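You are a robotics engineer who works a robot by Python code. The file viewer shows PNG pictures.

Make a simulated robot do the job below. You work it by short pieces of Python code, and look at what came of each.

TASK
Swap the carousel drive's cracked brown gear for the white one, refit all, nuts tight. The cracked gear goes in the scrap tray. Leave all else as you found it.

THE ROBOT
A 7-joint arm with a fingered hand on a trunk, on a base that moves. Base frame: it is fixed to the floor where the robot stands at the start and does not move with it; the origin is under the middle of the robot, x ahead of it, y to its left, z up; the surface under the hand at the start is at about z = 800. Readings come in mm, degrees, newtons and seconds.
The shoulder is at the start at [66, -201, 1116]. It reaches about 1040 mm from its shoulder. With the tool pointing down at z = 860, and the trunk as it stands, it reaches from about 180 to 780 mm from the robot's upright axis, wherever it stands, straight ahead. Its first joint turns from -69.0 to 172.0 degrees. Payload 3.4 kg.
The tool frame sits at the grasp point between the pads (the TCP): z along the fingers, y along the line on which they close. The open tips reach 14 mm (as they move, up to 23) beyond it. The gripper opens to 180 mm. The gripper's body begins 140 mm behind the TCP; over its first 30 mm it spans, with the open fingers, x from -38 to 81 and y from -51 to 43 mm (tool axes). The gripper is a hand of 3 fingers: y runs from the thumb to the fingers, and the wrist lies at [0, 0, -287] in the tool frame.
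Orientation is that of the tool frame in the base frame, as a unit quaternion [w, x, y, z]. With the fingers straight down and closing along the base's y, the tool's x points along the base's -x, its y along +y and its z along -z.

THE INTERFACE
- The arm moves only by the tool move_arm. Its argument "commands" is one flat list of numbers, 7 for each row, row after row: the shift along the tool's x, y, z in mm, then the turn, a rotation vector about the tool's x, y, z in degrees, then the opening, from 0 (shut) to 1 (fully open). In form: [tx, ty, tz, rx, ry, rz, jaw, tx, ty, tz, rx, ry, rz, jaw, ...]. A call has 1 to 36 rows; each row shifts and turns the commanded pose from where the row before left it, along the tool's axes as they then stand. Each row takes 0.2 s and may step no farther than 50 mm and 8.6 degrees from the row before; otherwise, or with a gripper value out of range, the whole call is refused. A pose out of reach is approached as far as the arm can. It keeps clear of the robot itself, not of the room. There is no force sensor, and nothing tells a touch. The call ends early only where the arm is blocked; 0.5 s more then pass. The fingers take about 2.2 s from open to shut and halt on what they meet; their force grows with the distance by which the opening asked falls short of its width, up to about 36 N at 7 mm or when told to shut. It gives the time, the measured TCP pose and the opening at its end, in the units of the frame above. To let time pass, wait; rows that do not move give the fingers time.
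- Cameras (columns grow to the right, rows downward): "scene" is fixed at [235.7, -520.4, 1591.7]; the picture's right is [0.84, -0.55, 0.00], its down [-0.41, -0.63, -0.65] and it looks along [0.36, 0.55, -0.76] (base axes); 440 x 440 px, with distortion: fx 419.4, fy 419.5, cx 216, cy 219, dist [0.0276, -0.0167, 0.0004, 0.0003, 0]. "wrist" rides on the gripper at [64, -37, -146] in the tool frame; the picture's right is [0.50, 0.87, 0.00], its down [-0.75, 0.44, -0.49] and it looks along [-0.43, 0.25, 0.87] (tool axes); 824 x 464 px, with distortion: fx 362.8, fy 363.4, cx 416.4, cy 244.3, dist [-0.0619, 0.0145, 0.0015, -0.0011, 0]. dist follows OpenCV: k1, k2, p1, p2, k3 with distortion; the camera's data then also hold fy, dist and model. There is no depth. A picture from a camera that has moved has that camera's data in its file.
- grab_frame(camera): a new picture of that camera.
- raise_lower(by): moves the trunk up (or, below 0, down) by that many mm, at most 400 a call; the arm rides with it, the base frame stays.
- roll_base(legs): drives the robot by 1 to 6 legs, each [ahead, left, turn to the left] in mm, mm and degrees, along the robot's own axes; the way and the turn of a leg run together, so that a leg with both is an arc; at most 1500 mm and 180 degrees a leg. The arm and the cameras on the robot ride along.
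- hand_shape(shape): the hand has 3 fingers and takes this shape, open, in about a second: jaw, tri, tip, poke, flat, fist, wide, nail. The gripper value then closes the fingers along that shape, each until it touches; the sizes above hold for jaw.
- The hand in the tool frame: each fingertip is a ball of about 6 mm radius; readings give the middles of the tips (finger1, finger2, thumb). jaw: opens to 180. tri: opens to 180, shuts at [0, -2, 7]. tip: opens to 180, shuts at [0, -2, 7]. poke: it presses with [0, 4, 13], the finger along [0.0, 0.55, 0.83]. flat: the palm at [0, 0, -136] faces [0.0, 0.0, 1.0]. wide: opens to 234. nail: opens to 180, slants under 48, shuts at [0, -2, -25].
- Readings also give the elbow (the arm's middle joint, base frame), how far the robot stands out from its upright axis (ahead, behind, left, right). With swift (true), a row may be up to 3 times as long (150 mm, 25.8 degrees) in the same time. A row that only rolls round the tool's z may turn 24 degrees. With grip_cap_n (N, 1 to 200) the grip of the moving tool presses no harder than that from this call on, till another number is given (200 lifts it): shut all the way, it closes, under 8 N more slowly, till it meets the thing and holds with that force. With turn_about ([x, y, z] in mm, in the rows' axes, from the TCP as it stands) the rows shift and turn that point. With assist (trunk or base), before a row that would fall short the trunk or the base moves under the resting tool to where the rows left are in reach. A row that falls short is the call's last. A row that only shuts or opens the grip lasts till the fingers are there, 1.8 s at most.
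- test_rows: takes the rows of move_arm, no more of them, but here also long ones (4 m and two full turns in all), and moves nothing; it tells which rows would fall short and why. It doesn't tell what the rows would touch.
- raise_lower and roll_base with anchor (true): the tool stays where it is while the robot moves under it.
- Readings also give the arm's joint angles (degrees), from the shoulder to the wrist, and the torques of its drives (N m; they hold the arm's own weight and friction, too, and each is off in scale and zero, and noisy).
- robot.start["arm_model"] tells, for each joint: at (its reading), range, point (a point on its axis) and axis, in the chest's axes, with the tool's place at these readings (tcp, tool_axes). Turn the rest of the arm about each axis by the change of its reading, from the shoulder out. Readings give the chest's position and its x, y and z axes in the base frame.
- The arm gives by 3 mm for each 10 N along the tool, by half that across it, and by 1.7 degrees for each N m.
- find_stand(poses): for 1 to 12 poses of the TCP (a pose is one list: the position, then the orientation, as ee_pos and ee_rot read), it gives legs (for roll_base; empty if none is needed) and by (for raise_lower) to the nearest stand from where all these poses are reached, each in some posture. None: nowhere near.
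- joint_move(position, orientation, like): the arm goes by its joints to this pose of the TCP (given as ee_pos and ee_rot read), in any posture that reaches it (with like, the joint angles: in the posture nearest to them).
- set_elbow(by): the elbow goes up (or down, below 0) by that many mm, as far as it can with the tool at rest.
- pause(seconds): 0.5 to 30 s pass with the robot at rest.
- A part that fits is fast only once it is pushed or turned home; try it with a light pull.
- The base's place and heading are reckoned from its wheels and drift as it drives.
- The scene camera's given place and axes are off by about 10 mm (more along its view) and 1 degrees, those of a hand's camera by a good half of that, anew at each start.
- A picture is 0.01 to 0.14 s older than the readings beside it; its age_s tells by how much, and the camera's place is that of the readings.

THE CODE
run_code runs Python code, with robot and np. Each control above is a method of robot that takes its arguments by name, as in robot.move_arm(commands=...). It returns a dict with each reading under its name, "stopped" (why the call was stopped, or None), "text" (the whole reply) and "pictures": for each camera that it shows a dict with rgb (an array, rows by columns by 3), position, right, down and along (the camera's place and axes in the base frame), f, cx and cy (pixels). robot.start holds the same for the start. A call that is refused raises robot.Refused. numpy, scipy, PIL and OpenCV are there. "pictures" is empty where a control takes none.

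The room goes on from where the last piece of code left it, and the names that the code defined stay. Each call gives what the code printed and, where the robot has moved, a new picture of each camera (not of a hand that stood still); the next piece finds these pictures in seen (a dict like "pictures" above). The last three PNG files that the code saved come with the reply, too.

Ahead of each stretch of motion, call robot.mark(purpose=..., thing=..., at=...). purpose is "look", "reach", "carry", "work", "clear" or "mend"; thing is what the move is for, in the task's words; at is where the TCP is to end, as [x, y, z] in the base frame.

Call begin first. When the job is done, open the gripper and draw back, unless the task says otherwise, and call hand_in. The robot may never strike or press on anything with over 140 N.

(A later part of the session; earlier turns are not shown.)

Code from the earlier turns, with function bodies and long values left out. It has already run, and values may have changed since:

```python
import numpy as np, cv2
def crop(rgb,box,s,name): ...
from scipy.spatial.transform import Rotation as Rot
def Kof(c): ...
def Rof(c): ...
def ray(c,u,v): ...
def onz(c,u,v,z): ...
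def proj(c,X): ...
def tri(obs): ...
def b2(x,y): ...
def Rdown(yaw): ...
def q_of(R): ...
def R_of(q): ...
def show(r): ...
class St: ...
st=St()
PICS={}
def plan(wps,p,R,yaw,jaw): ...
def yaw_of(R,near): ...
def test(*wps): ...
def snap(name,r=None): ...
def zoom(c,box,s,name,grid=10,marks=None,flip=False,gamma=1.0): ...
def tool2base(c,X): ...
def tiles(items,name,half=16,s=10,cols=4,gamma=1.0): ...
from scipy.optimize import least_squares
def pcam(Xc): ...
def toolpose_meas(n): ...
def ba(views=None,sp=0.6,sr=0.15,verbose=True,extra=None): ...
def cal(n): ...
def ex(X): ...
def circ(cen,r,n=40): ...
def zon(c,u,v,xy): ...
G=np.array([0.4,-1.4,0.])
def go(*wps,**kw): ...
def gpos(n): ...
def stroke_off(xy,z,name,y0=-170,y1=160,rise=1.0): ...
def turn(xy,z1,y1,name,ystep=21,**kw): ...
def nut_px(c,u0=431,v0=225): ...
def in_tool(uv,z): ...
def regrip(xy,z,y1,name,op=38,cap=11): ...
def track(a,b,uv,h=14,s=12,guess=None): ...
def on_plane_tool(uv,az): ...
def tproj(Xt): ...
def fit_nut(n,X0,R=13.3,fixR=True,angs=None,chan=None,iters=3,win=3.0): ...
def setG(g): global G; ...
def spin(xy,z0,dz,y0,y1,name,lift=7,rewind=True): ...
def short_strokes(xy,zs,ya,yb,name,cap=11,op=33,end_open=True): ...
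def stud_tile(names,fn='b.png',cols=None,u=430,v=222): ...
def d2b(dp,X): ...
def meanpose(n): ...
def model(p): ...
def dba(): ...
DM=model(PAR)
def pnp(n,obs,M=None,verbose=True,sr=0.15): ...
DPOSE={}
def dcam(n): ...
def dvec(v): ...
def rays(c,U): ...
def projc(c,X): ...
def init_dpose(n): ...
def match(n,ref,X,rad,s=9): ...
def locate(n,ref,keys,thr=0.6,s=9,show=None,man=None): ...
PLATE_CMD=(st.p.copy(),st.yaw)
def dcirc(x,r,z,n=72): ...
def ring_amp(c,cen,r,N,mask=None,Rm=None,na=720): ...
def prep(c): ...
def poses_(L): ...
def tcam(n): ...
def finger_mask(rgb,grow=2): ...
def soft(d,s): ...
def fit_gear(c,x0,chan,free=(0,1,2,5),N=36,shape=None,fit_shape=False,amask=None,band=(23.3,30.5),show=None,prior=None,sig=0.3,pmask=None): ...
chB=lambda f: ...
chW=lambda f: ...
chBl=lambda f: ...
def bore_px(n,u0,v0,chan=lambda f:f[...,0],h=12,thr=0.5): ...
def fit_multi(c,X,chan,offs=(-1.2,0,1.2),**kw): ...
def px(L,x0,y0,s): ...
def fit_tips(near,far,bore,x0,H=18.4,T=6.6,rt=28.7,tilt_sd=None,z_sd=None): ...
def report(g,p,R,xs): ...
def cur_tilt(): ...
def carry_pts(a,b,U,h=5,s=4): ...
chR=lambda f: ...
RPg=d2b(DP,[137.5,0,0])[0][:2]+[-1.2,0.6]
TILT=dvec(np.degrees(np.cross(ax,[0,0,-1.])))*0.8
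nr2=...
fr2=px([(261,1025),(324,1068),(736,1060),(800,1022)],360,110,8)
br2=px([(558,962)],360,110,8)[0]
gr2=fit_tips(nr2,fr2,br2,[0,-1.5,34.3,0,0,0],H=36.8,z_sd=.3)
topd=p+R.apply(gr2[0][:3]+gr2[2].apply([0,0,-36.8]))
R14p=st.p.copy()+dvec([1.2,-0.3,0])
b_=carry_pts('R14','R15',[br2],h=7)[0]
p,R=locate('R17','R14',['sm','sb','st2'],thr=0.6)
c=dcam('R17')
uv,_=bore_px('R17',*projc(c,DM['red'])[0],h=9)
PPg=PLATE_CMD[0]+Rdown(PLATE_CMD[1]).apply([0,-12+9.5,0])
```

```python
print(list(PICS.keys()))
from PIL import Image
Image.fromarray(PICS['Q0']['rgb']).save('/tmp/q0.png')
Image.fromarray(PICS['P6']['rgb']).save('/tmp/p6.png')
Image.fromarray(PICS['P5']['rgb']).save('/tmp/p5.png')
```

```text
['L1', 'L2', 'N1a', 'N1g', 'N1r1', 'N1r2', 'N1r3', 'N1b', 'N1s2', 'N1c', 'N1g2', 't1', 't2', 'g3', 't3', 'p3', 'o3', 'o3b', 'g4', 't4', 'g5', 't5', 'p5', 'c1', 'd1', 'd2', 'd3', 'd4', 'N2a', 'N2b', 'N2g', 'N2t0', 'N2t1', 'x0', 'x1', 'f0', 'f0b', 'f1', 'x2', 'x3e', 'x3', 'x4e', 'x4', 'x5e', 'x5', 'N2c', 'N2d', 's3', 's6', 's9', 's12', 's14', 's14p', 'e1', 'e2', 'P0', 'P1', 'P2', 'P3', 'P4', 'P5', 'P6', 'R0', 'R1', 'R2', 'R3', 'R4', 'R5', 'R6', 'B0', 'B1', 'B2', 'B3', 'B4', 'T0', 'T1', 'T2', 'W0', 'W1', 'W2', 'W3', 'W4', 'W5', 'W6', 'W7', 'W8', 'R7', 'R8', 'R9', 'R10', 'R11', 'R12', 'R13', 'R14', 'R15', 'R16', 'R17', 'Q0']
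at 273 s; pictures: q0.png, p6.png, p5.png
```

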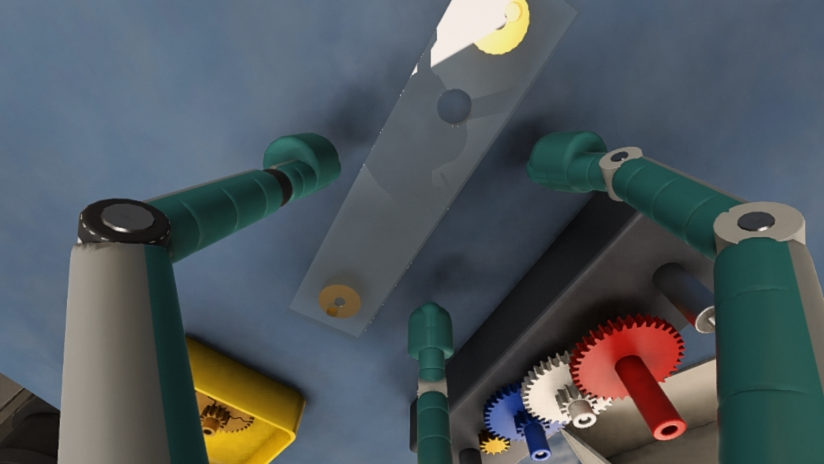

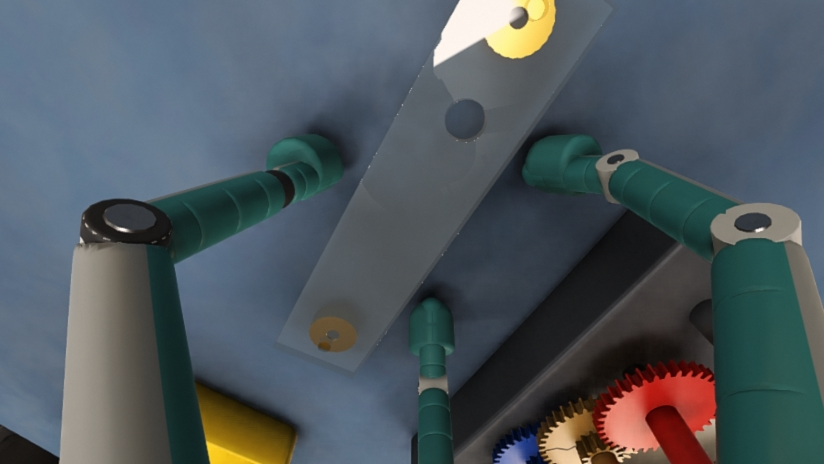

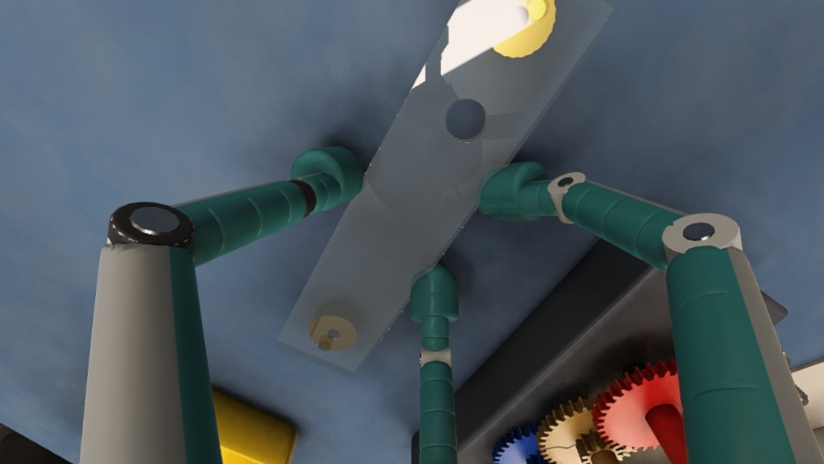

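```python
print({k:np.round(v,2).tolist() for k,v in DM.items()})
print(st.p,st.yaw,st.jaw,G,PPg)
for n in ['P2','P3','P4']:
    Image.fromarray(PICS[n]['rgb']).save(f'/tmp/{n}.png')
for n in ['P1','P2','P3','P4','P5','P6','Q0']:
    c=cal(n);print(n,c['tp'].round(2),(c['tp']+c['tR'].apply([0,-12,0])).round(2))
```

```text
{'n1': [0.0, 0.0, 893.44], 'n2': [182.31, 0.0, 893.44], 'sh1': [0.0, 0.0, 874.05], 'sh2': [182.31, 0.0, 874.05], 'st1': [0.0, 0.0, 888.28], 'st2': [182.31, 0.0, 888.28], 'brass': [28.48, 0.0, 848.44], 'sb': [64.75, 0.0, 872.01], 'sm': [101.14, 0.0, 872.01], 'red': [137.51, 0.0, 900.74], 'pa': [-15.45, 24.09, 878.75], 'pab': [-15.45, 24.09, 874.05], 'pb': [-15.45, -24.38, 878.75], 'pbb': [-15.45, -24.38, 874.05], 'pc': [197.58, 24.31, 878.75], 'pcb': [197.58, 24.31, 874.05], 'pd': [197.58, -24.16, 878.75], 'pdb': [197.58, -24.16, 874.05], 'c1t': [-19.07, 39.12, 838.39], 'c2t': [-19.07, -39.12, 838.39], 'c3t': [201.39, 39.12, 838.39], 'c4t': [201.39, -39.12, 838.39]}
[629.92 205.15 848.  ] -149.3 0.5111111111111111 [  0. -12.   0.] [629.92 205.15 821.8 ]
P1 [657.99  53.53 885.84] [651.93  63.89 885.82]
P2 [659.14  53.19 882.13] [653.    63.5  882.12]
P3 [659.02  52.67 897.69] [652.88  62.98 897.68]
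P4 [634.95 197.7  839.76] [628.8 208.  839.8]
P5 [637.58 194.54 822.25] [631.43 204.84 822.27]
P6 [637.88 194.56 821.91] [631.73 204.86 821.94]
Q0 [638.43 193.41 849.51] [632.3  203.73 849.55]
at 273 s; pictures: P2.png, P3.png, P4.png
```

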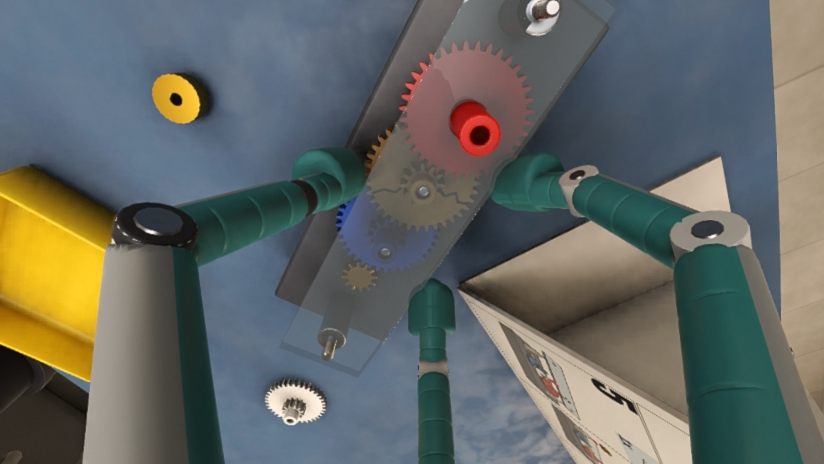

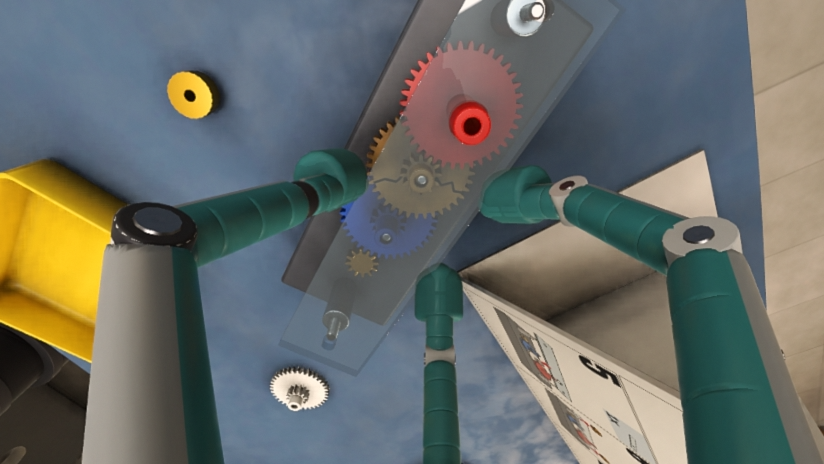

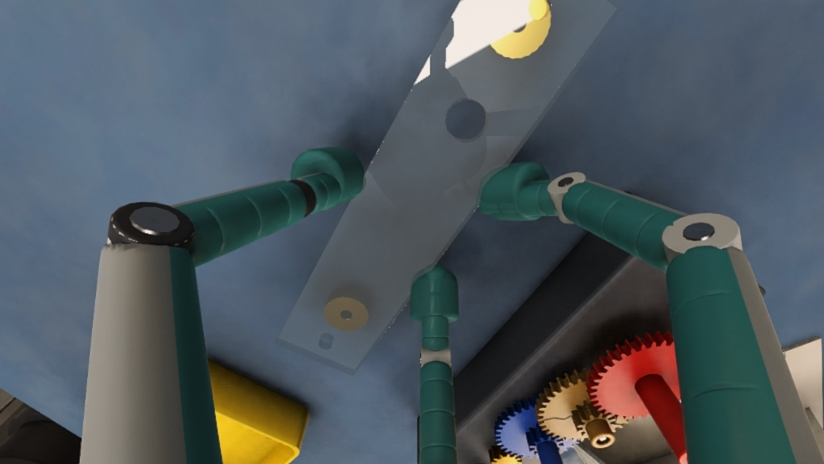

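```python
tiles([('pa',PICS['Q0'],290,308),('pb',PICS['Q0'],358,336),('pd',PICS['Q0'],577,11),('hub',PICS['Q0'],454,106),
       ('pa6',PICS['P6'],276,343),('pb6',PICS['P6'],355,372),('pd6',PICS['P6'],612,8),('hub6',PICS['P6'],465,120),
       ('pa2',PICS['P2'],281,346),('pb2',PICS['P2'],360,375),('pd2',PICS['P2'],613,8),('h1',PICS['P4'],326,341)],'/tmp/t.png',half=24,s=6,cols=4,gamma=.7)
```

```text
at 273 s; pictures: t.png
```

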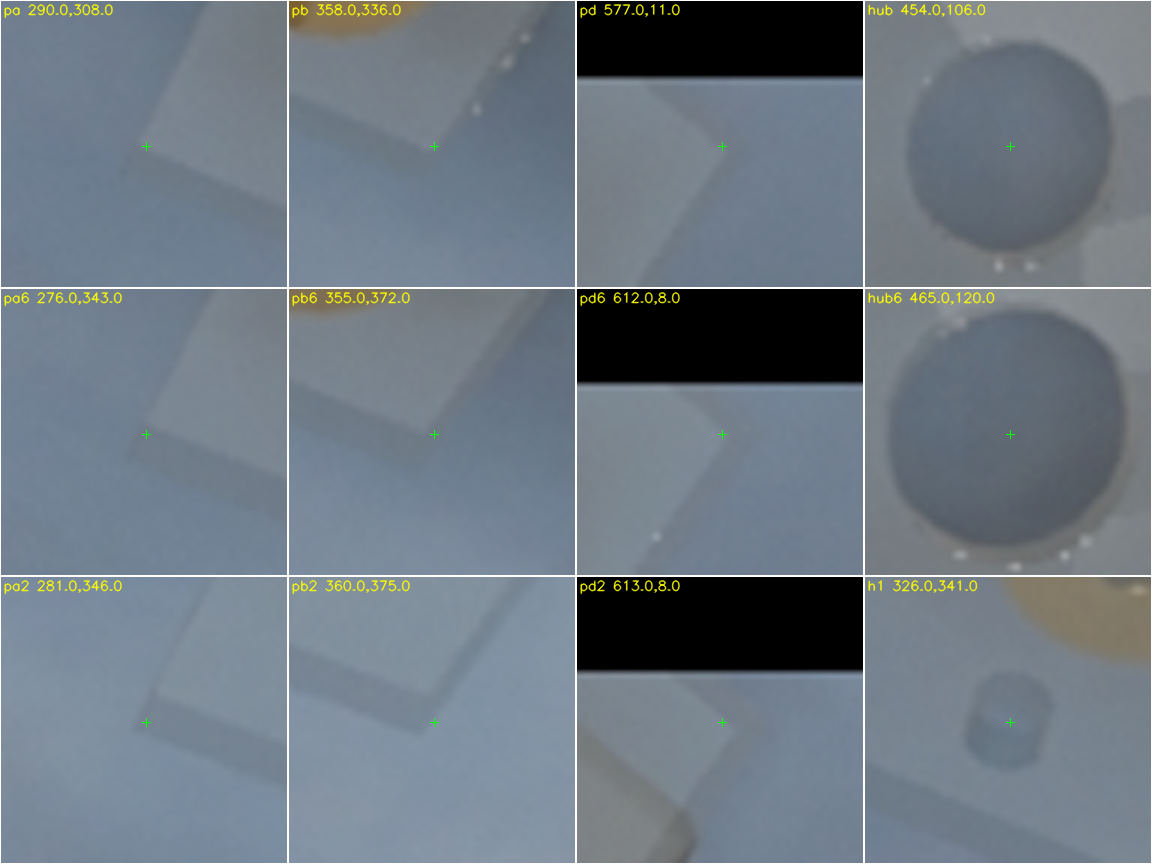

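```python
PM={k:np.array(DM[k])-[0,0,878.75] for k in ['pa','pab','pb','pbb','pc','pcb','pd','pdb']}
PM.update(h1=np.array([0,0,0.]),h1b=np.array([0,0,-4.7]),h2=np.array([182.31,0,0]),h2b=np.array([182.31,0,-4.7]),hh=np.array([137.51,0,0]),hhb=np.array([137.51,0,-4.7]),hhm=np.array([137.51,0,-2.35]),h1m=np.array([0,0,-2.35]),h2m=np.array([182.31,0,-2.35]),mid=np.array([91.1,0,-2.35]))
R0pl=Rot.from_matrix(np.array([[1,0,0],[0,-1,0],[0,0,-1.]]))
def plate_T(x):
    R_=Rot.from_rotvec(np.radians(x[3:]))*R0pl
    return lambda X:R_.apply(np.array(X)-PM['mid'])+x[:3]
def fit_plate(obs,x0=(0,-12,5,0,0,0),sr=None):
    ks=list(obs);X=np.array([PM[k] for k in ks]);U=np.array([obs[k][:2] for k in ks])
    E=lambda x:tproj(plate_T(x)(X))-U
    s=least_squares(lambda x:np.r_[E(x).ravel()/.5,x[3]/(sr or 3)],np.array(x0,float))
    T=plate_T(s.x)
    print('plate',s.x.round(2),'h1',T(PM['h1m']).round(2),'h2',T(PM['h2m']).round(2),'res',np.abs(E(s.x)).max(1).round(1))
    return s.x
xq=fit_plate(dict(pa=(286,313.2),pab=(289.8,308.2),pb=(357.7,341),pbb=(357.7,336.8),pd=(579.7,10.5),pdb=(577.3,11),hhm=(454,106)))
x6=fit_plate(dict(pa=(272.7,347.3),pab=(276.7,341.2),pb=(353.5,377.8),pbb=(354,372.3),pd=(617.5,7.3),pdb=(612.5,8),hhm=(464.5,119)))
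x2=fit_plate(dict(pa=(278.7,347.3),pab=(283,341.5),pb=(358.3,377.2),pbb=(359,371.3),pd=(621,6.8),pdb=(615.5,8.5)))
for n,x in [('Q0',xq),('P6',x6),('P2',x2)]:
    c=cal(n);T=plate_T(x);print(n,[(c['tp']+c['tR'].apply(T(PM[k]))).round(1) for k in ['h1m','mid','h2m']])
```

```text
plate [ -0.74 -14.29  33.55   0.63  -0.45   0.15] h1 [-91.84 -14.52  32.84] h2 [ 90.47 -14.06  34.27] res [0.6 1.  0.6 0.6 1.  1.2 0.4]
plate [ -0.48 -12.71   4.86  -0.14  -0.51   0.28] h1 [-91.58 -13.16   4.06] h2 [ 90.72 -12.26   5.67] res [0.8 0.4 0.7 0.4 0.6 0.9 0.5]
plate [ -0.64 -10.91   5.04  -0.25   0.38  -0.4 ] h1 [-91.73 -10.27   5.64] h2 [ 90.57 -11.56   4.45] res [0.9 0.8 0.3 0.2 0.5 0.5]
Q0 [array([552.1, 159.1, 816.3]), array([630.5, 205.5, 816. ]), array([709.1, 251.9, 815.7])]
P6 [array([552.5, 158.9, 817.6]), array([631. , 205.2, 817.1]), array([709.5, 251.6, 816.5])]
P2 [array([575.1,  15. , 876.7]), array([653. ,  62.2, 877.1]), array([731. , 109.5, 877.5])]
at 273 s; pictures: none, as the robot has not moved
```

```python
robot.mark(purpose='reach',thing='clear plate',at=[637.5,194.5,822])
r=go(dict(p=[629.3,205.9,828],open=88,step=14),dict(p=[629.3,205.9,821.8]),dict(),dict(open=0),dict(n=4),name='Q1',grip_cap_n=9)
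```

```text
[Q1] t=276.0 stop=None cmd=[629.3 205.9 821.8] yaw=-149.3 | pos=[638.0, 194.6, 822.9] yaw=-149.3 tilt=[ 0.28 -0.16] open=56.6
   tips [[20.7, 17.0, 5.6], [-22.6, 14.9, 6.0], [0.1, -40.2, 7.6]] 
   q [86.0, 56.5, -77.8, 114.5, 84.6, -94.6, 150.8] tau [16.16, 2.53, 12.29, 1.11, -0.84, 0.27, 0.13] elbow [545.1, -159.3, 1087.2]
at 276 s; pictures: scene, wrist
```

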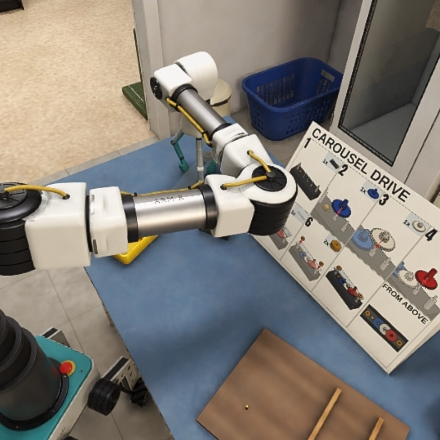

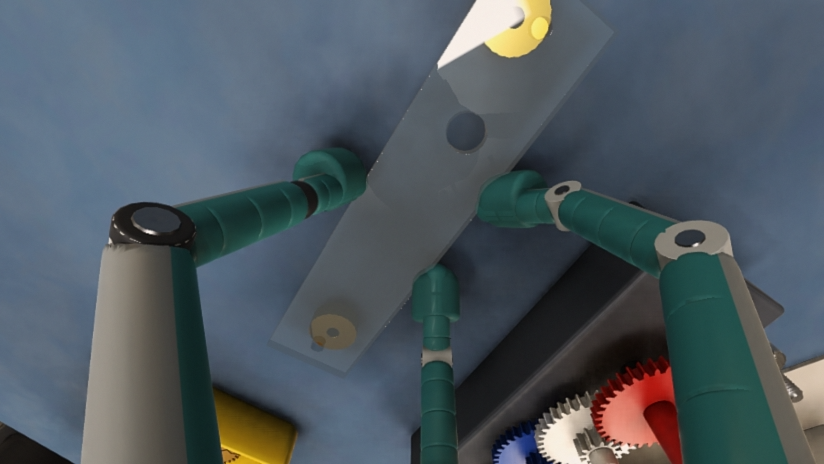

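```python
tiles([('pa',PICS['Q1'],269,343),('pb',PICS['Q1'],346,376),('pd',PICS['Q1'],613,33),('hub',PICS['Q1'],465,131),('h1',PICS['Q1'],318,344),('h2',PICS['Q1'],540,27),('n1',PICS['Q1'],333,331),('n1',PICS['P6'],333,331)],'/tmp/t.png',half=24,s=6,cols=4,gamma=.7)
```

```text
at 276 s; pictures: t.png
```

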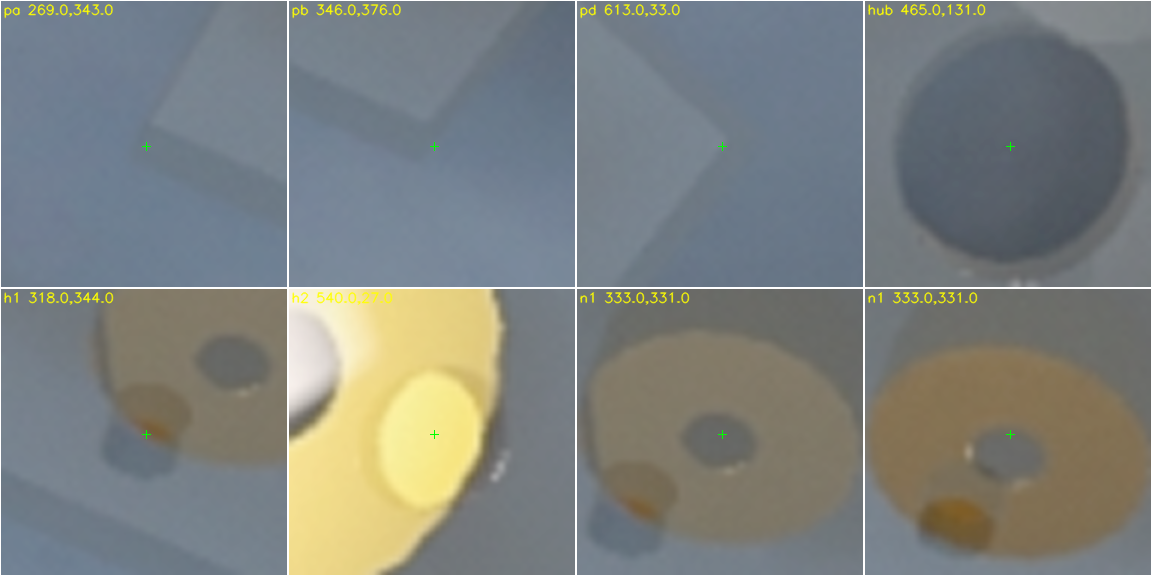

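```python
x1=fit_plate(dict(pa=(266.8,345.5),pab=(270,339.5),pb=(343.5,379),pbb=(344.3,372),pd=(619,31.5),pdb=(613.3,32),hhm=(465.5,131.3),h1=(317,346.3),h1b=(319.3,340.5),h2m=(539.3,28)))
print(st.last['fingertips'])
r=robot.grab_frame(camera='wrist');print(r.keys()); print(r.get('fingertips'),r.get('opening'))
```

```text
plate [ -4.45 -11.62   6.08  -0.55  -0.3    2.95] h1 [-95.43 -16.32   5.63] h2 [86.64 -6.92  6.53] res [0.4 0.6 0.1 0.7 0.2 0.3 0.7 0.3 0.4 0.1]
[[20.7, 17.0, 5.6], [-22.6, 14.9, 6.0], [0.1, -40.2, 7.6]]
dict_keys(['stopped', 'text', 'taken', 'pictures'])
None None
at 276 s; pictures: none, as the robot has not moved
```

```python
setG([-4.45,-11.62,0])
robot.mark(purpose='carry',thing='clear plate',at=[661.5,55.5,920])
p=st.p.copy()
r=go(dict(p=[p[0],p[1],834],step=7),dict(p=[p[0]+2,p[1]-6,866],step=17),dict(p=[632,178,904],step=24,yaw=-148.5),dict(p=[640,136,929],step=26,yaw=-147.3),dict(p=[649,80,928],step=22,yaw=-146.3),dict(p=[652,62.6,920],step=8),dict(n=3),name='Q2')
```

```text
[Q2] t=279.6 stop=None cmd=[652.   62.6 920. ] yaw=-146.3 | pos=[663.7, 54.1, 919.9] yaw=-146.0 tilt=[-0.03  0.11] open=57.1
   tips [[19.9, 15.7, 5.9], [-24.8, 12.5, 6.3], [0.1, -41.2, 7.4]] 
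   q [93.1, 73.5, -70.8, 117.8, 95.2, -103.5, 135.2] tau [12.45, 1.44, 11.93, 0.21, -0.9, 0.3, 0.17] elbow [496.9, -264.7, 1124.8]
at 280 s; pictures: scene, wrist
```

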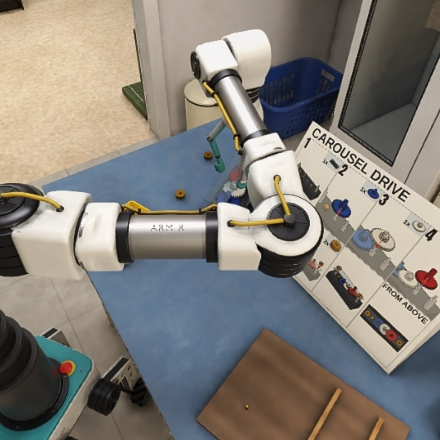

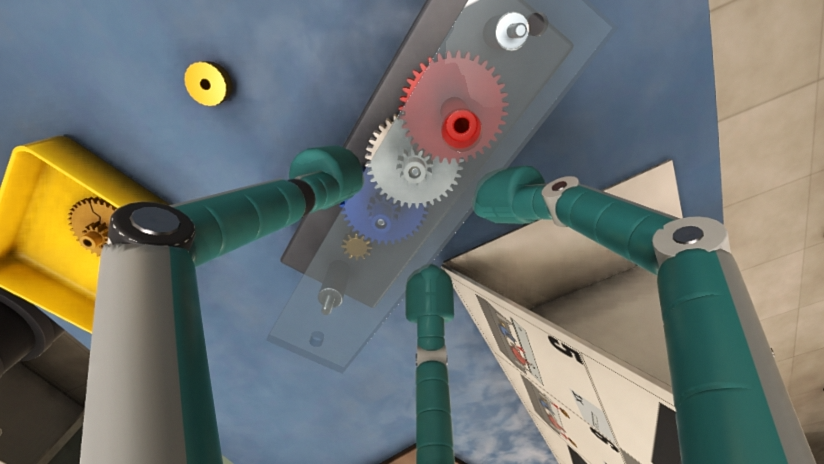

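```python
c=PICS['Q2']
T=plate_T(x1)
tiles([('pa',c,267,341),('pb',c,344,372),('pd',c,612,29),('hub',c,462,129),('h1',c,316,339),('h2',c,538,24),('st1',c,326,308),('st2',c,518,30)],'/tmp/t.png',half=24,s=6,cols=4,gamma=.7)
locate('Q2','P3',['st1','st2','sh1','sh2','red','sb','brass','c1t','c2t','c3t','c4t'],show='/tmp/t2.png')
```

```text
Q2 G in drive [ 91.42  -0.91 920.05] yaw -176.71 tilt [-0.04  0.03] d [-0.95 -0.12  0.15 -0.01 -0.1   0.13] res {'st1': (0.1, -0.1), 'st2': (0.1, 0.1), 'sh1': (0.0, 0.1), 'sh2': (0.6, -0.7), 'red': (-0.7, 0.3), 'sb': (0.0, -0.2), 'brass': (0.0, 0.1), 'c1t': (0.0, -0.0), 'c2t': (0.0, -0.0), 'c4t': (-0.3, 0.2)}
  scores {'st1': 0.89, 'st2': 0.97, 'sh1': 0.89, 'sh2': 0.89, 'red': 0.97, 'sb': 0.96, 'brass': 0.95, 'c1t': 1.0, 'c2t': 0.92, 'c4t': 0.98}
at 280 s; pictures: t.png, t2.png
```

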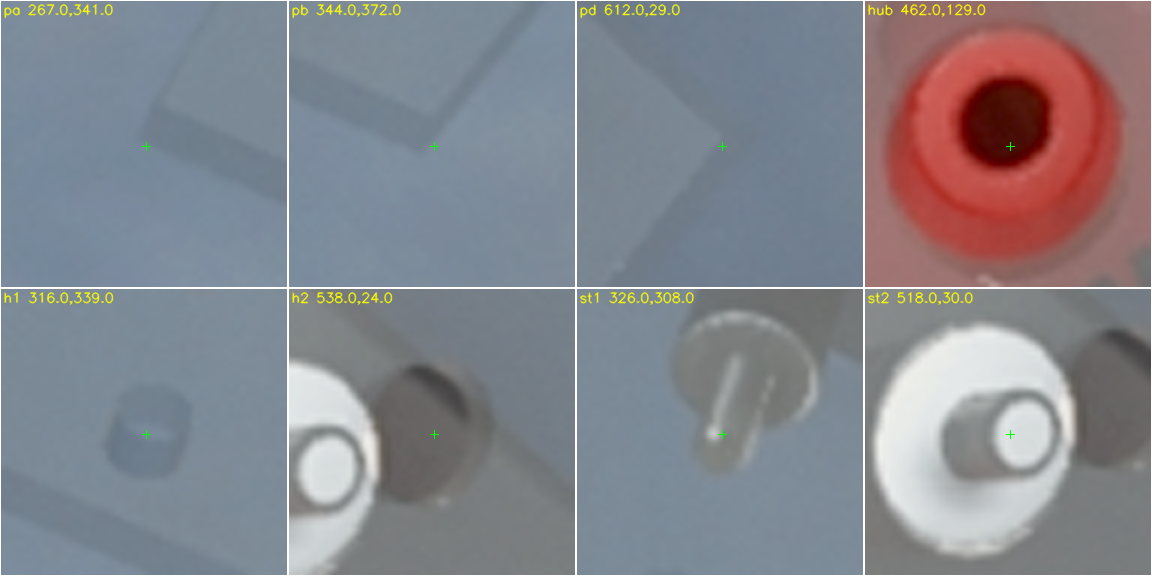

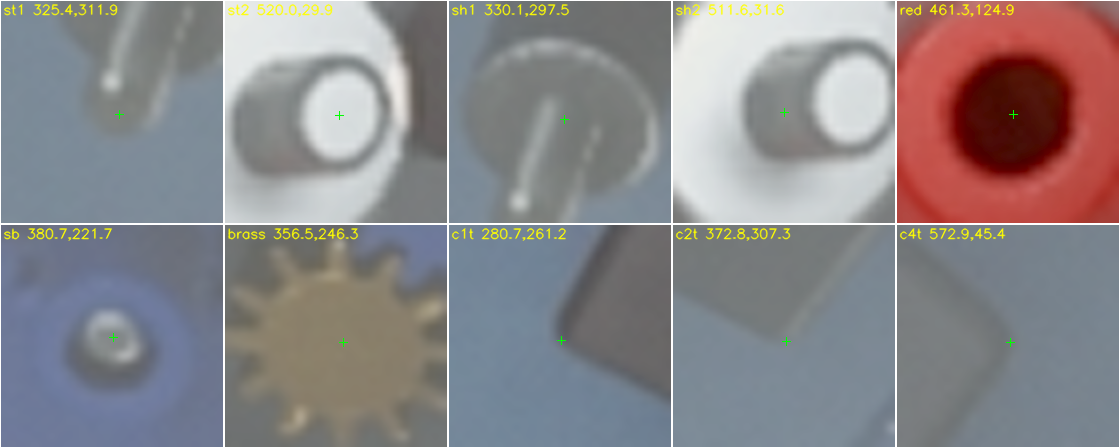

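```python
xq2=fit_plate(dict(pa=(265.2,340),pab=(269.5,333.8),pb=(341.8,373.5),pbb=(343,367.2),pd=(617.7,27.5),pdb=(612,28.3),hhm=(461.5,128.7),h1=(315.3,341.2),h1b=(317.2,335.7),h2b=(535.8,24.3),h2=(540.3,23.7)))
def plate_in_drive(n,x):
    p,R=DPOSE[n];T=plate_T(x)
    o={k:p+R.apply(T(PM[k])) for k in ['h1b','hhb','h2b']}
    print({k:v.round(2).tolist() for k,v in o.items()});return o
o=plate_in_drive('Q2',xq2)
# reference: plate when it was seated
if 'P2' not in DPOSE: locate('P2','P1',['st1','st2','red','sb','brass','c1t','c2t','c4t'])
plate_in_drive('P2',x2)
```

```text
plate [ -4.03 -13.39   6.84  -0.5    0.84   3.01] h1 [-94.99 -18.17   8.2 ] h2 [87.05 -8.6   5.48] res [0.1 1.3 0.  0.3 0.6 0.4 1.5 0.2 0.6 0.5 1.3]
{'h1b': [0.68, 0.4, 909.56], 'hhb': [138.18, 1.09, 911.53], 'h2b': [182.97, 1.31, 912.17]}
{'h1b': [-0.74, -0.29, 874.23], 'hhb': [136.77, 0.86, 874.84], 'h2b': [181.57, 1.23, 875.04]}
at 280 s; pictures: none, as the robot has not moved
```

```python
def plate_overlay(n,x,name,rh=3.6,rhub=8.0,s=8,half=26,gamma=.7,drive=True,stretch=True):
    c=PICS[n];T=plate_T(x);a=np.radians(np.arange(0,360,15))
    cir=lambda C,r:np.array(C)+np.c_[r*np.cos(a),r*np.sin(a),0*a]
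    top=np.vstack([tproj(T(cir(PM[k],r))) for k,r in [('h1',rh),('h2',rh),('hh',rhub)]]+[tproj(T(np.linspace(PM[i],PM[j],m))) for i,j,m in [('pa','pb',30),('pb','pd',130),('pd','pc',30),('pc','pa',130)]])
    bot=np.vstack([tproj(T(cir(PM[k],r))) for k,r in [('h1b',rh),('h2b',rh),('hhb',rhub)]]+[tproj(T(np.linspace(PM[i],PM[j],m))) for i,j,m in [('pab','pbb',30),('pbb','pdb',130),('pdb','pcb',30),('pcb','pab',130)]])
    out=[];pad=cv2.copyMakeBorder(c['rgb'],100,100,100,100,cv2.BORDER_REPLICATE)
    for k in ['h1m','hhm','h2m','pa','pb','pd']:
        u,v=tproj(T(PM[k])[None])[0];x0,y0=int(round(u))-half,int(round(v))-half
        im=pad[y0+100:y0+100+2*half,x0+100:x0+100+2*half].astype(float)
        if stretch:
            lo,hi=np.percentile(im,1),np.percentile(im,99 if k not in('h2m',) else 75);im=np.clip((im-lo)/(hi-lo),0,1)*230+10
        im=cv2.resize(im.astype(np.uint8),None,fx=s,fy=s,interpolation=cv2.INTER_CUBIC)
        for pts,col in [(top,(0,255,0)),(bot,(255,255,0))]:
            for uu,vv in pts: cv2.circle(im,(int(round((uu-x0+.5)*s-.5)),int(round((vv-y0+.5)*s-.5))),1,col,-1)
        out.append(im)
    Image.fromarray(np.vstack([np.hstack(out[:3]),np.hstack(out[3:])])).save(name)
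plate_overlay('Q2',xq2,'/tmp/t.png')
```

```text
at 280 s; pictures: t.png
```

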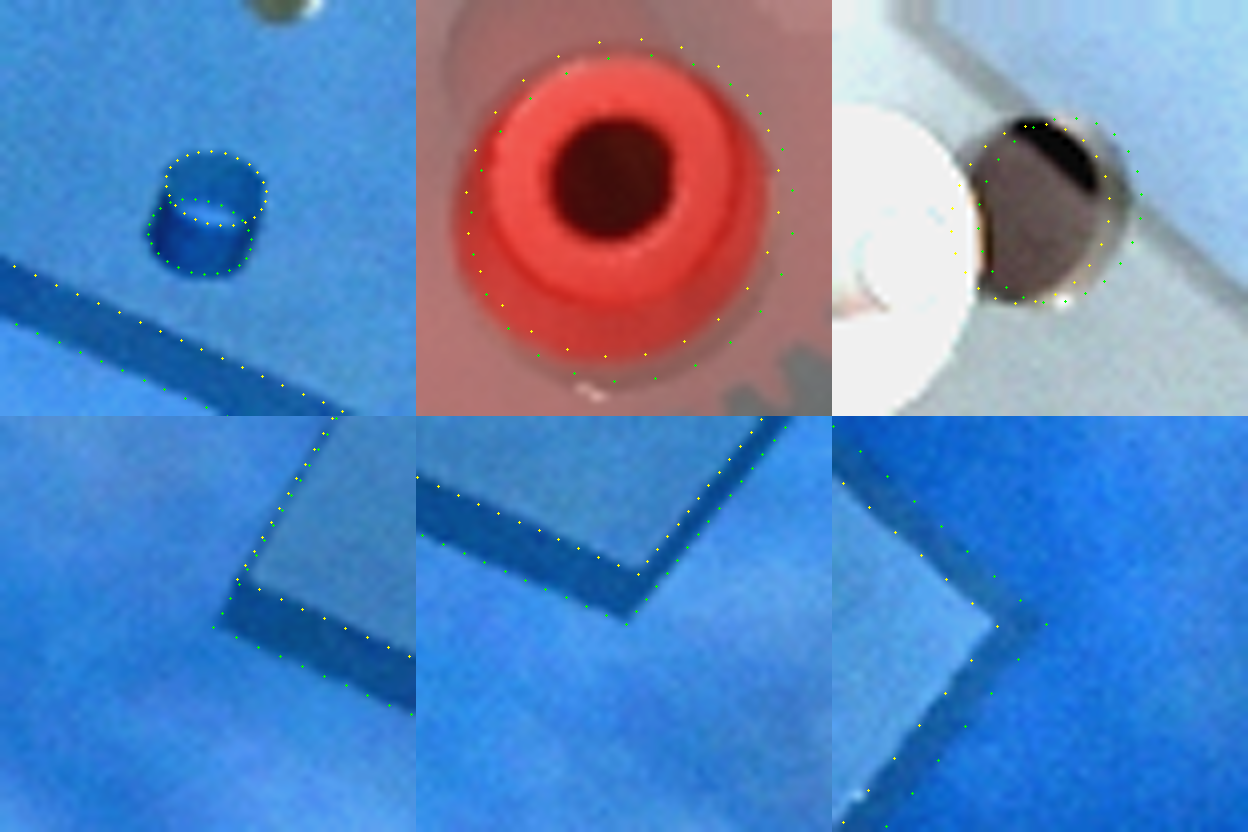

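```python
d=dvec([-0.45,-1.2,0])
p=st.p+d
r=go(dict(p=[p[0],p[1],915],yaw=-146.8),dict(p=[p[0],p[1],910.5]),dict(n=2),name='Q3')
locate('Q3','Q2',['st1','st2','sh1','sh2','red','sb','brass','c1t','c2t','c4t'])
def track_plate(n,ref,xr,keys=('pa','pab','pb','pbb','pd','pdb','h1m'),half=9,s=8):
    T=plate_T(xr);obs={}
    A=PICS[ref]['rgb'].astype(np.float32);B=PICS[n]['rgb'].astype(np.float32)
    f=lambda I:cv2.GaussianBlur(I[...,2]-I[...,0]*1.0+0.3*I[...,1],(0,0),.8)
    A=f(A);B=f(B)
    for k in keys:
        u,v=tproj(T(PM[k])[None])[0]
        t=cv2.getRectSubPix(A,(2*half+1,2*half+1),(float(u),float(v)));w=cv2.getRectSubPix(B,(2*(half+s)+1,2*(half+s)+1),(float(u),float(v)))
        m=cv2.matchTemplate(w,t,cv2.TM_CCOEFF_NORMED);m2=cv2.resize(m,None,fx=10,fy=10,interpolation=cv2.INTER_CUBIC);_,mx,_,l=cv2.minMaxLoc(m2)
        du,dv=(l[0]+.5)/10-.5-s,(l[1]+.5)/10-.5-s
        print('  ',k,round(du,2),round(dv,2),round(mx,2),end=';')
        if mx>.75: obs[k]=(u+du,v+dv)
    print()
    return obs
ob=track_plate('Q3','Q2',xq2)
```

```text
[Q3] t=280.5 stop=None cmd=[652.2  61.3 910.5] yaw=-146.8 | pos=[664.6, 53.2, 910.2] yaw=-146.5 tilt=[-0.07  0.22] open=57.1
   tips [[19.9, 15.7, 5.9], [-24.8, 12.5, 6.3], [0.1, -41.2, 7.4]] 
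   q [92.1, 73.8, -71.2, 118.1, 94.5, -102.5, 135.4] tau [11.59, 2.68, 11.92, 0.5, -0.99, 0.43, 0.11] elbow [495.5, -264.0, 1124.0]
Q3 G in drive [ 91.17  -1.74 910.74] yaw -177.23 tilt [-0.03  0.18] d [-1.19  0.15  0.45 -0.01 -0.07  0.11] res {'st1': (0.0, -0.1), 'st2': (-0.1, -0.0), 'sh1': (0.1, -0.1), 'sh2': (-0.1, 0.1), 'red': (0.0, 0.1), 'sb': (0.0, 0.1), 'brass': (-0.1, -0.0), 'c1t': (-0.1, 0.1), 'c2t': (-0.0, 0.1), 'c4t': (0.2, -0.1)}
  scores {'st1': 0.96, 'st2': 0.95, 'sh1': 0.94, 'sh2': 0.98, 'red': 0.99, 'sb': 0.97, 'brass': 0.97, 'c1t': 0.99, 'c2t': 0.99, 'c4t': 0.98}
   pa -0.15 0.15 0.96;   pab 0.25 0.35 0.97;   pb -0.45 0.15 0.98;   pbb -0.35 0.35 0.96;   pd -0.35 0.45 0.97;   pdb -0.25 0.25 0.98;   h1m 0.05 -0.35 0.9;
at 281 s; pictures: scene, wrist
```

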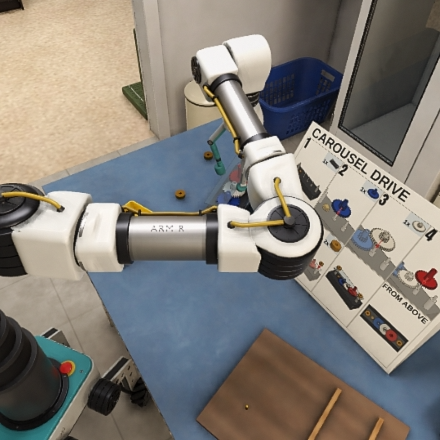

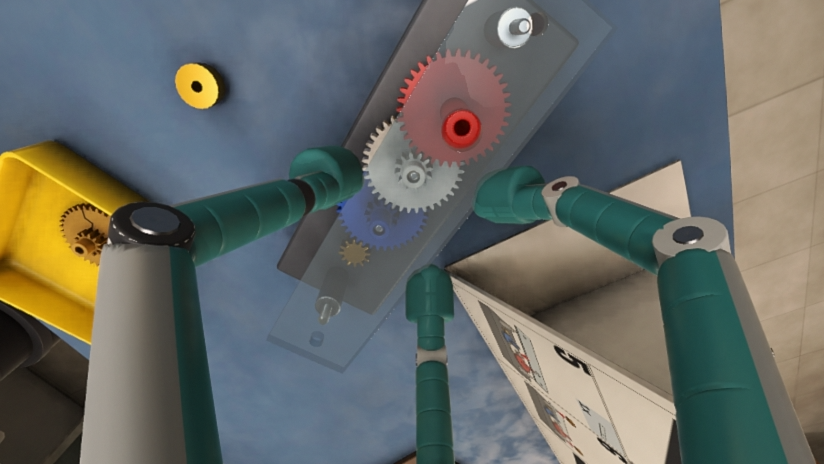

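```python
o=plate_in_drive('Q3',xq2)
plate_overlay('Q3',xq2,'/tmp/t.png')
```

```text
{'h1b': [0.42, 0.4, 900.48], 'hhb': [137.92, -0.17, 902.09], 'h2b': [182.71, -0.36, 902.62]}
at 281 s; pictures: t.png
```

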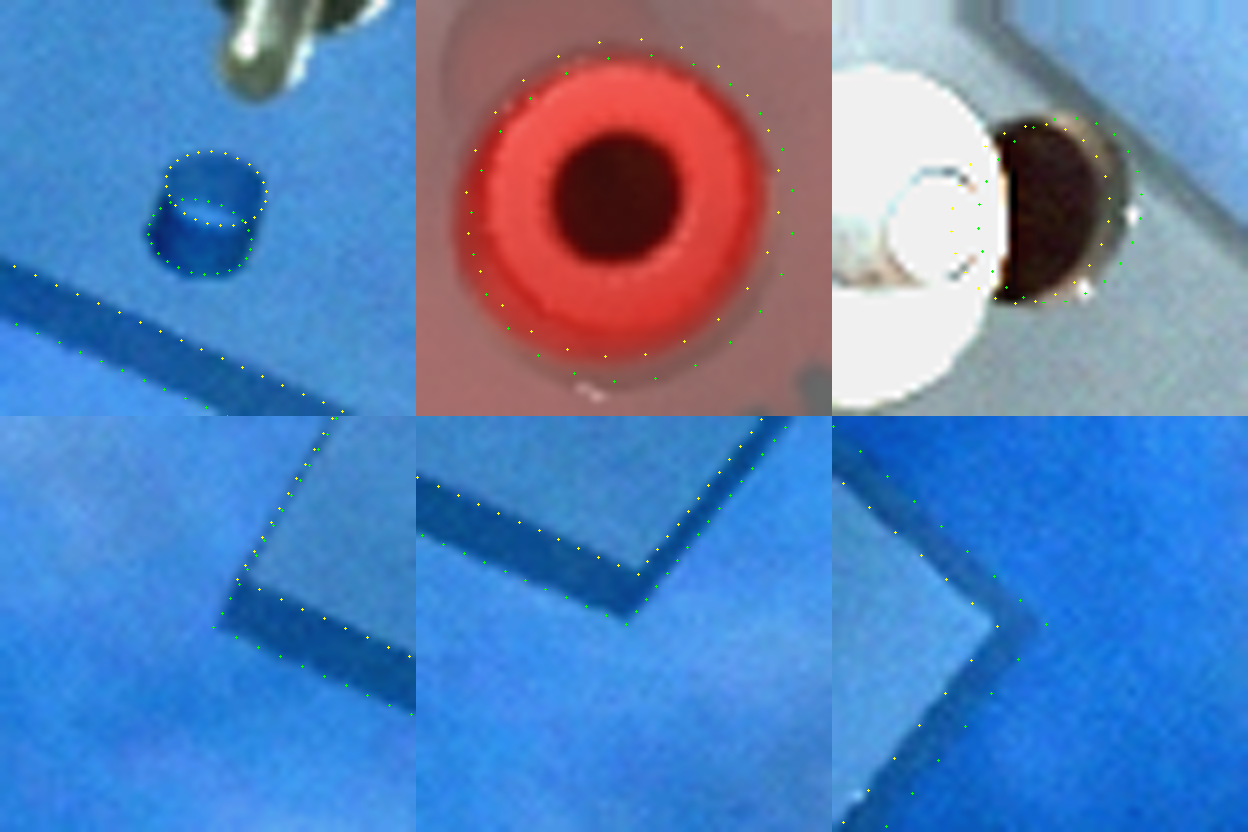

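```python
p=st.p+dvec([-0.15,-0.2,0])
robot.mark(purpose='carry',thing='clear plate',at=[664.5,53,883])
r=go(dict(p=[p[0],p[1],899.3],step=4),dict(n=2),name='Q4')
locate('Q4','Q3',['st1','st2','sh1','sh2','red','sb','brass','c1t','c2t','c4t'])
ob=track_plate('Q4','Q2',xq2)
o=plate_in_drive('Q4',xq2)
plate_overlay('Q4',xq2,'/tmp/t.png')
```

```text
[Q4] t=282.0 stop=None cmd=[652.2  61.1 899.3] yaw=-146.8 | pos=[663.8, 53.2, 899.2] yaw=-146.5 tilt=[-0.07  0.22] open=57.1
   tips [[19.9, 15.7, 5.9], [-24.8, 12.5, 6.3], [0.1, -41.2, 7.4]] 
   q [91.0, 74.2, -71.6, 118.5, 93.6, -101.3, 135.2] tau [12.02, 2.98, 12.38, 0.04, -0.78, 0.3, 0.11] elbow [495.6, -264.4, 1120.6]
Q4 G in drive [ 90.67  -2.13 899.91] yaw -177.21 tilt [-0.06  0.17] d [-0.97  0.22  0.64 -0.09 -0.05  0.16] res {'st1': (-0.1, -0.1), 'st2': (0.2, -0.0), 'sh1': (-0.1, -0.1), 'sh2': (-0.2, 0.2), 'red': (-0.0, 0.0), 'sb': (-0.1, -0.0), 'brass': (0.0, -0.0), 'c1t': (-0.1, -0.0), 'c2t': (0.5, 0.2), 'c4t': (0.1, -0.1)}
  scores {'st1': 0.94, 'st2': 0.96, 'sh1': 0.93, 'sh2': 0.96, 'red': 0.99, 'sb': 0.98, 'brass': 0.97, 'c1t': 0.99, 'c2t': 0.96, 'c4t': 0.98}
   pa 0.35 0.25 0.96;   pab 0.05 -0.15 0.97;   pb -1.05 0.45 0.93;   pbb -0.55 0.35 0.93;   pd -0.15 0.35 0.98;   pdb 0.15 0.35 0.97;   h1m 0.55 0.15 0.07;
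{'h1b': [-0.08, -0.03, 889.63], 'hhb': [137.42, -0.54, 891.27], 'h2b': [182.22, -0.71, 891.8]}
at 282 s; pictures: scene, wrist, t.png
```

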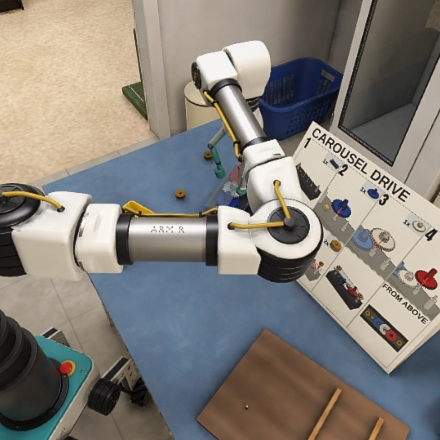

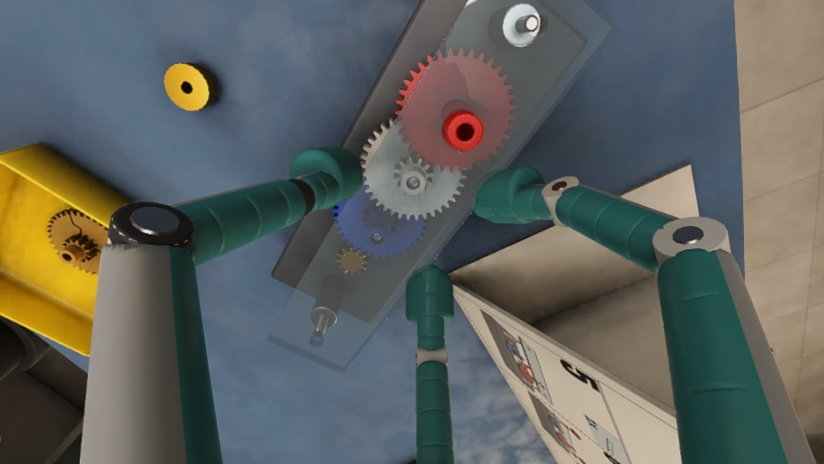

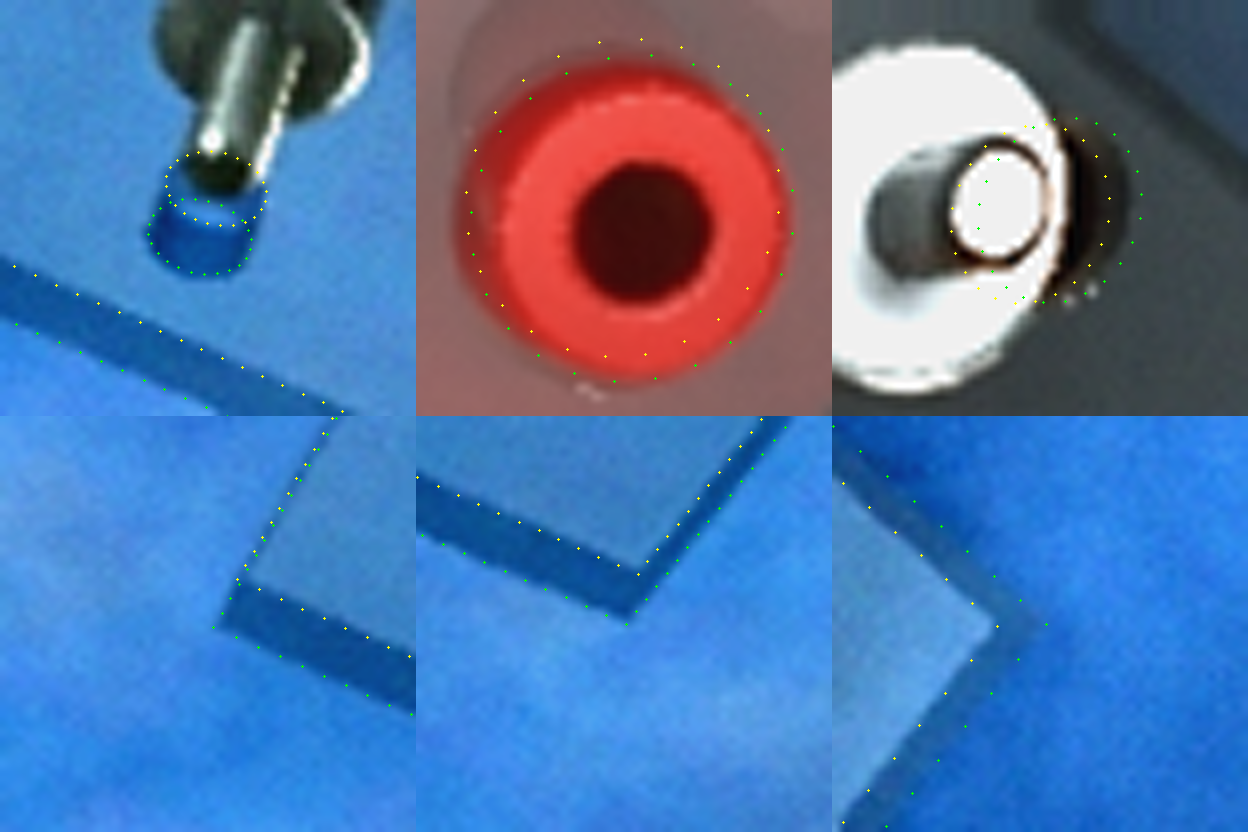

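```python
p=st.p+dvec([0.25,0.25,0])
r=go(dict(p=[p[0],p[1],892],step=2.5),dict(n=2),name='Q5')
locate('Q5','Q4',['st1','st2','sh1','sh2','red','sb','brass','c1t','c2t','c4t'])
ob=track_plate('Q5','Q2',xq2)
o=plate_in_drive('Q5',xq2)
plate_overlay('Q5',xq2,'/tmp/t.png')
```

```text
[Q5] t=283.0 stop=None cmd=[652.3  61.4 892. ] yaw=-146.8 | pos=[663.3, 53.0, 893.6] yaw=-146.5 tilt=[-0.07  0.22] open=57.2
   tips [[19.9, 15.7, 5.9], [-24.8, 12.5, 6.3], [0.1, -41.2, 7.4]] 
   q [90.3, 74.3, -71.9, 118.6, 93.0, -100.5, 135.2] tau [11.83, 3.32, 12.02, 0.53, -0.97, 0.4, 0.14] elbow [494.1, -268.4, 1119.3]
Q5 G in drive [ 90.59  -2.01 892.94] yaw -177.21 tilt [-0.13  0.2 ] d [-0.71 -0.38 -0.76 -0.2   0.01  0.16] res {'st1': (0.0, -0.2), 'st2': (-0.0, -0.1), 'sh1': (0.0, -0.2), 'sh2': (-0.3, -0.1), 'red': (0.1, 0.0), 'sb': (-0.1, 0.0), 'brass': (-0.2, -0.1), 'c1t': (-0.2, -0.1), 'c2t': (0.9, 0.5), 'c4t': (0.2, 0.3)}
  scores {'st1': 0.93, 'st2': 0.95, 'sh1': 0.89, 'sh2': 0.95, 'red': 0.99, 'sb': 0.96, 'brass': 0.96, 'c1t': 0.99, 'c2t': 0.84, 'c4t': 0.88}
   pa 0.25 -0.25 0.98;   pab -0.25 -0.25 0.98;   pb -0.55 0.25 0.87;   pbb -0.45 0.45 0.92;   pd -0.45 -0.25 0.97;   pdb -0.35 0.15 0.95;   h1m 8.35 1.45 0.14;
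{'h1b': [-0.17, 0.09, 882.71], 'hhb': [137.33, -0.44, 884.27], 'h2b': [182.13, -0.61, 884.78]}
at 283 s; pictures: scene, wrist, t.png
```

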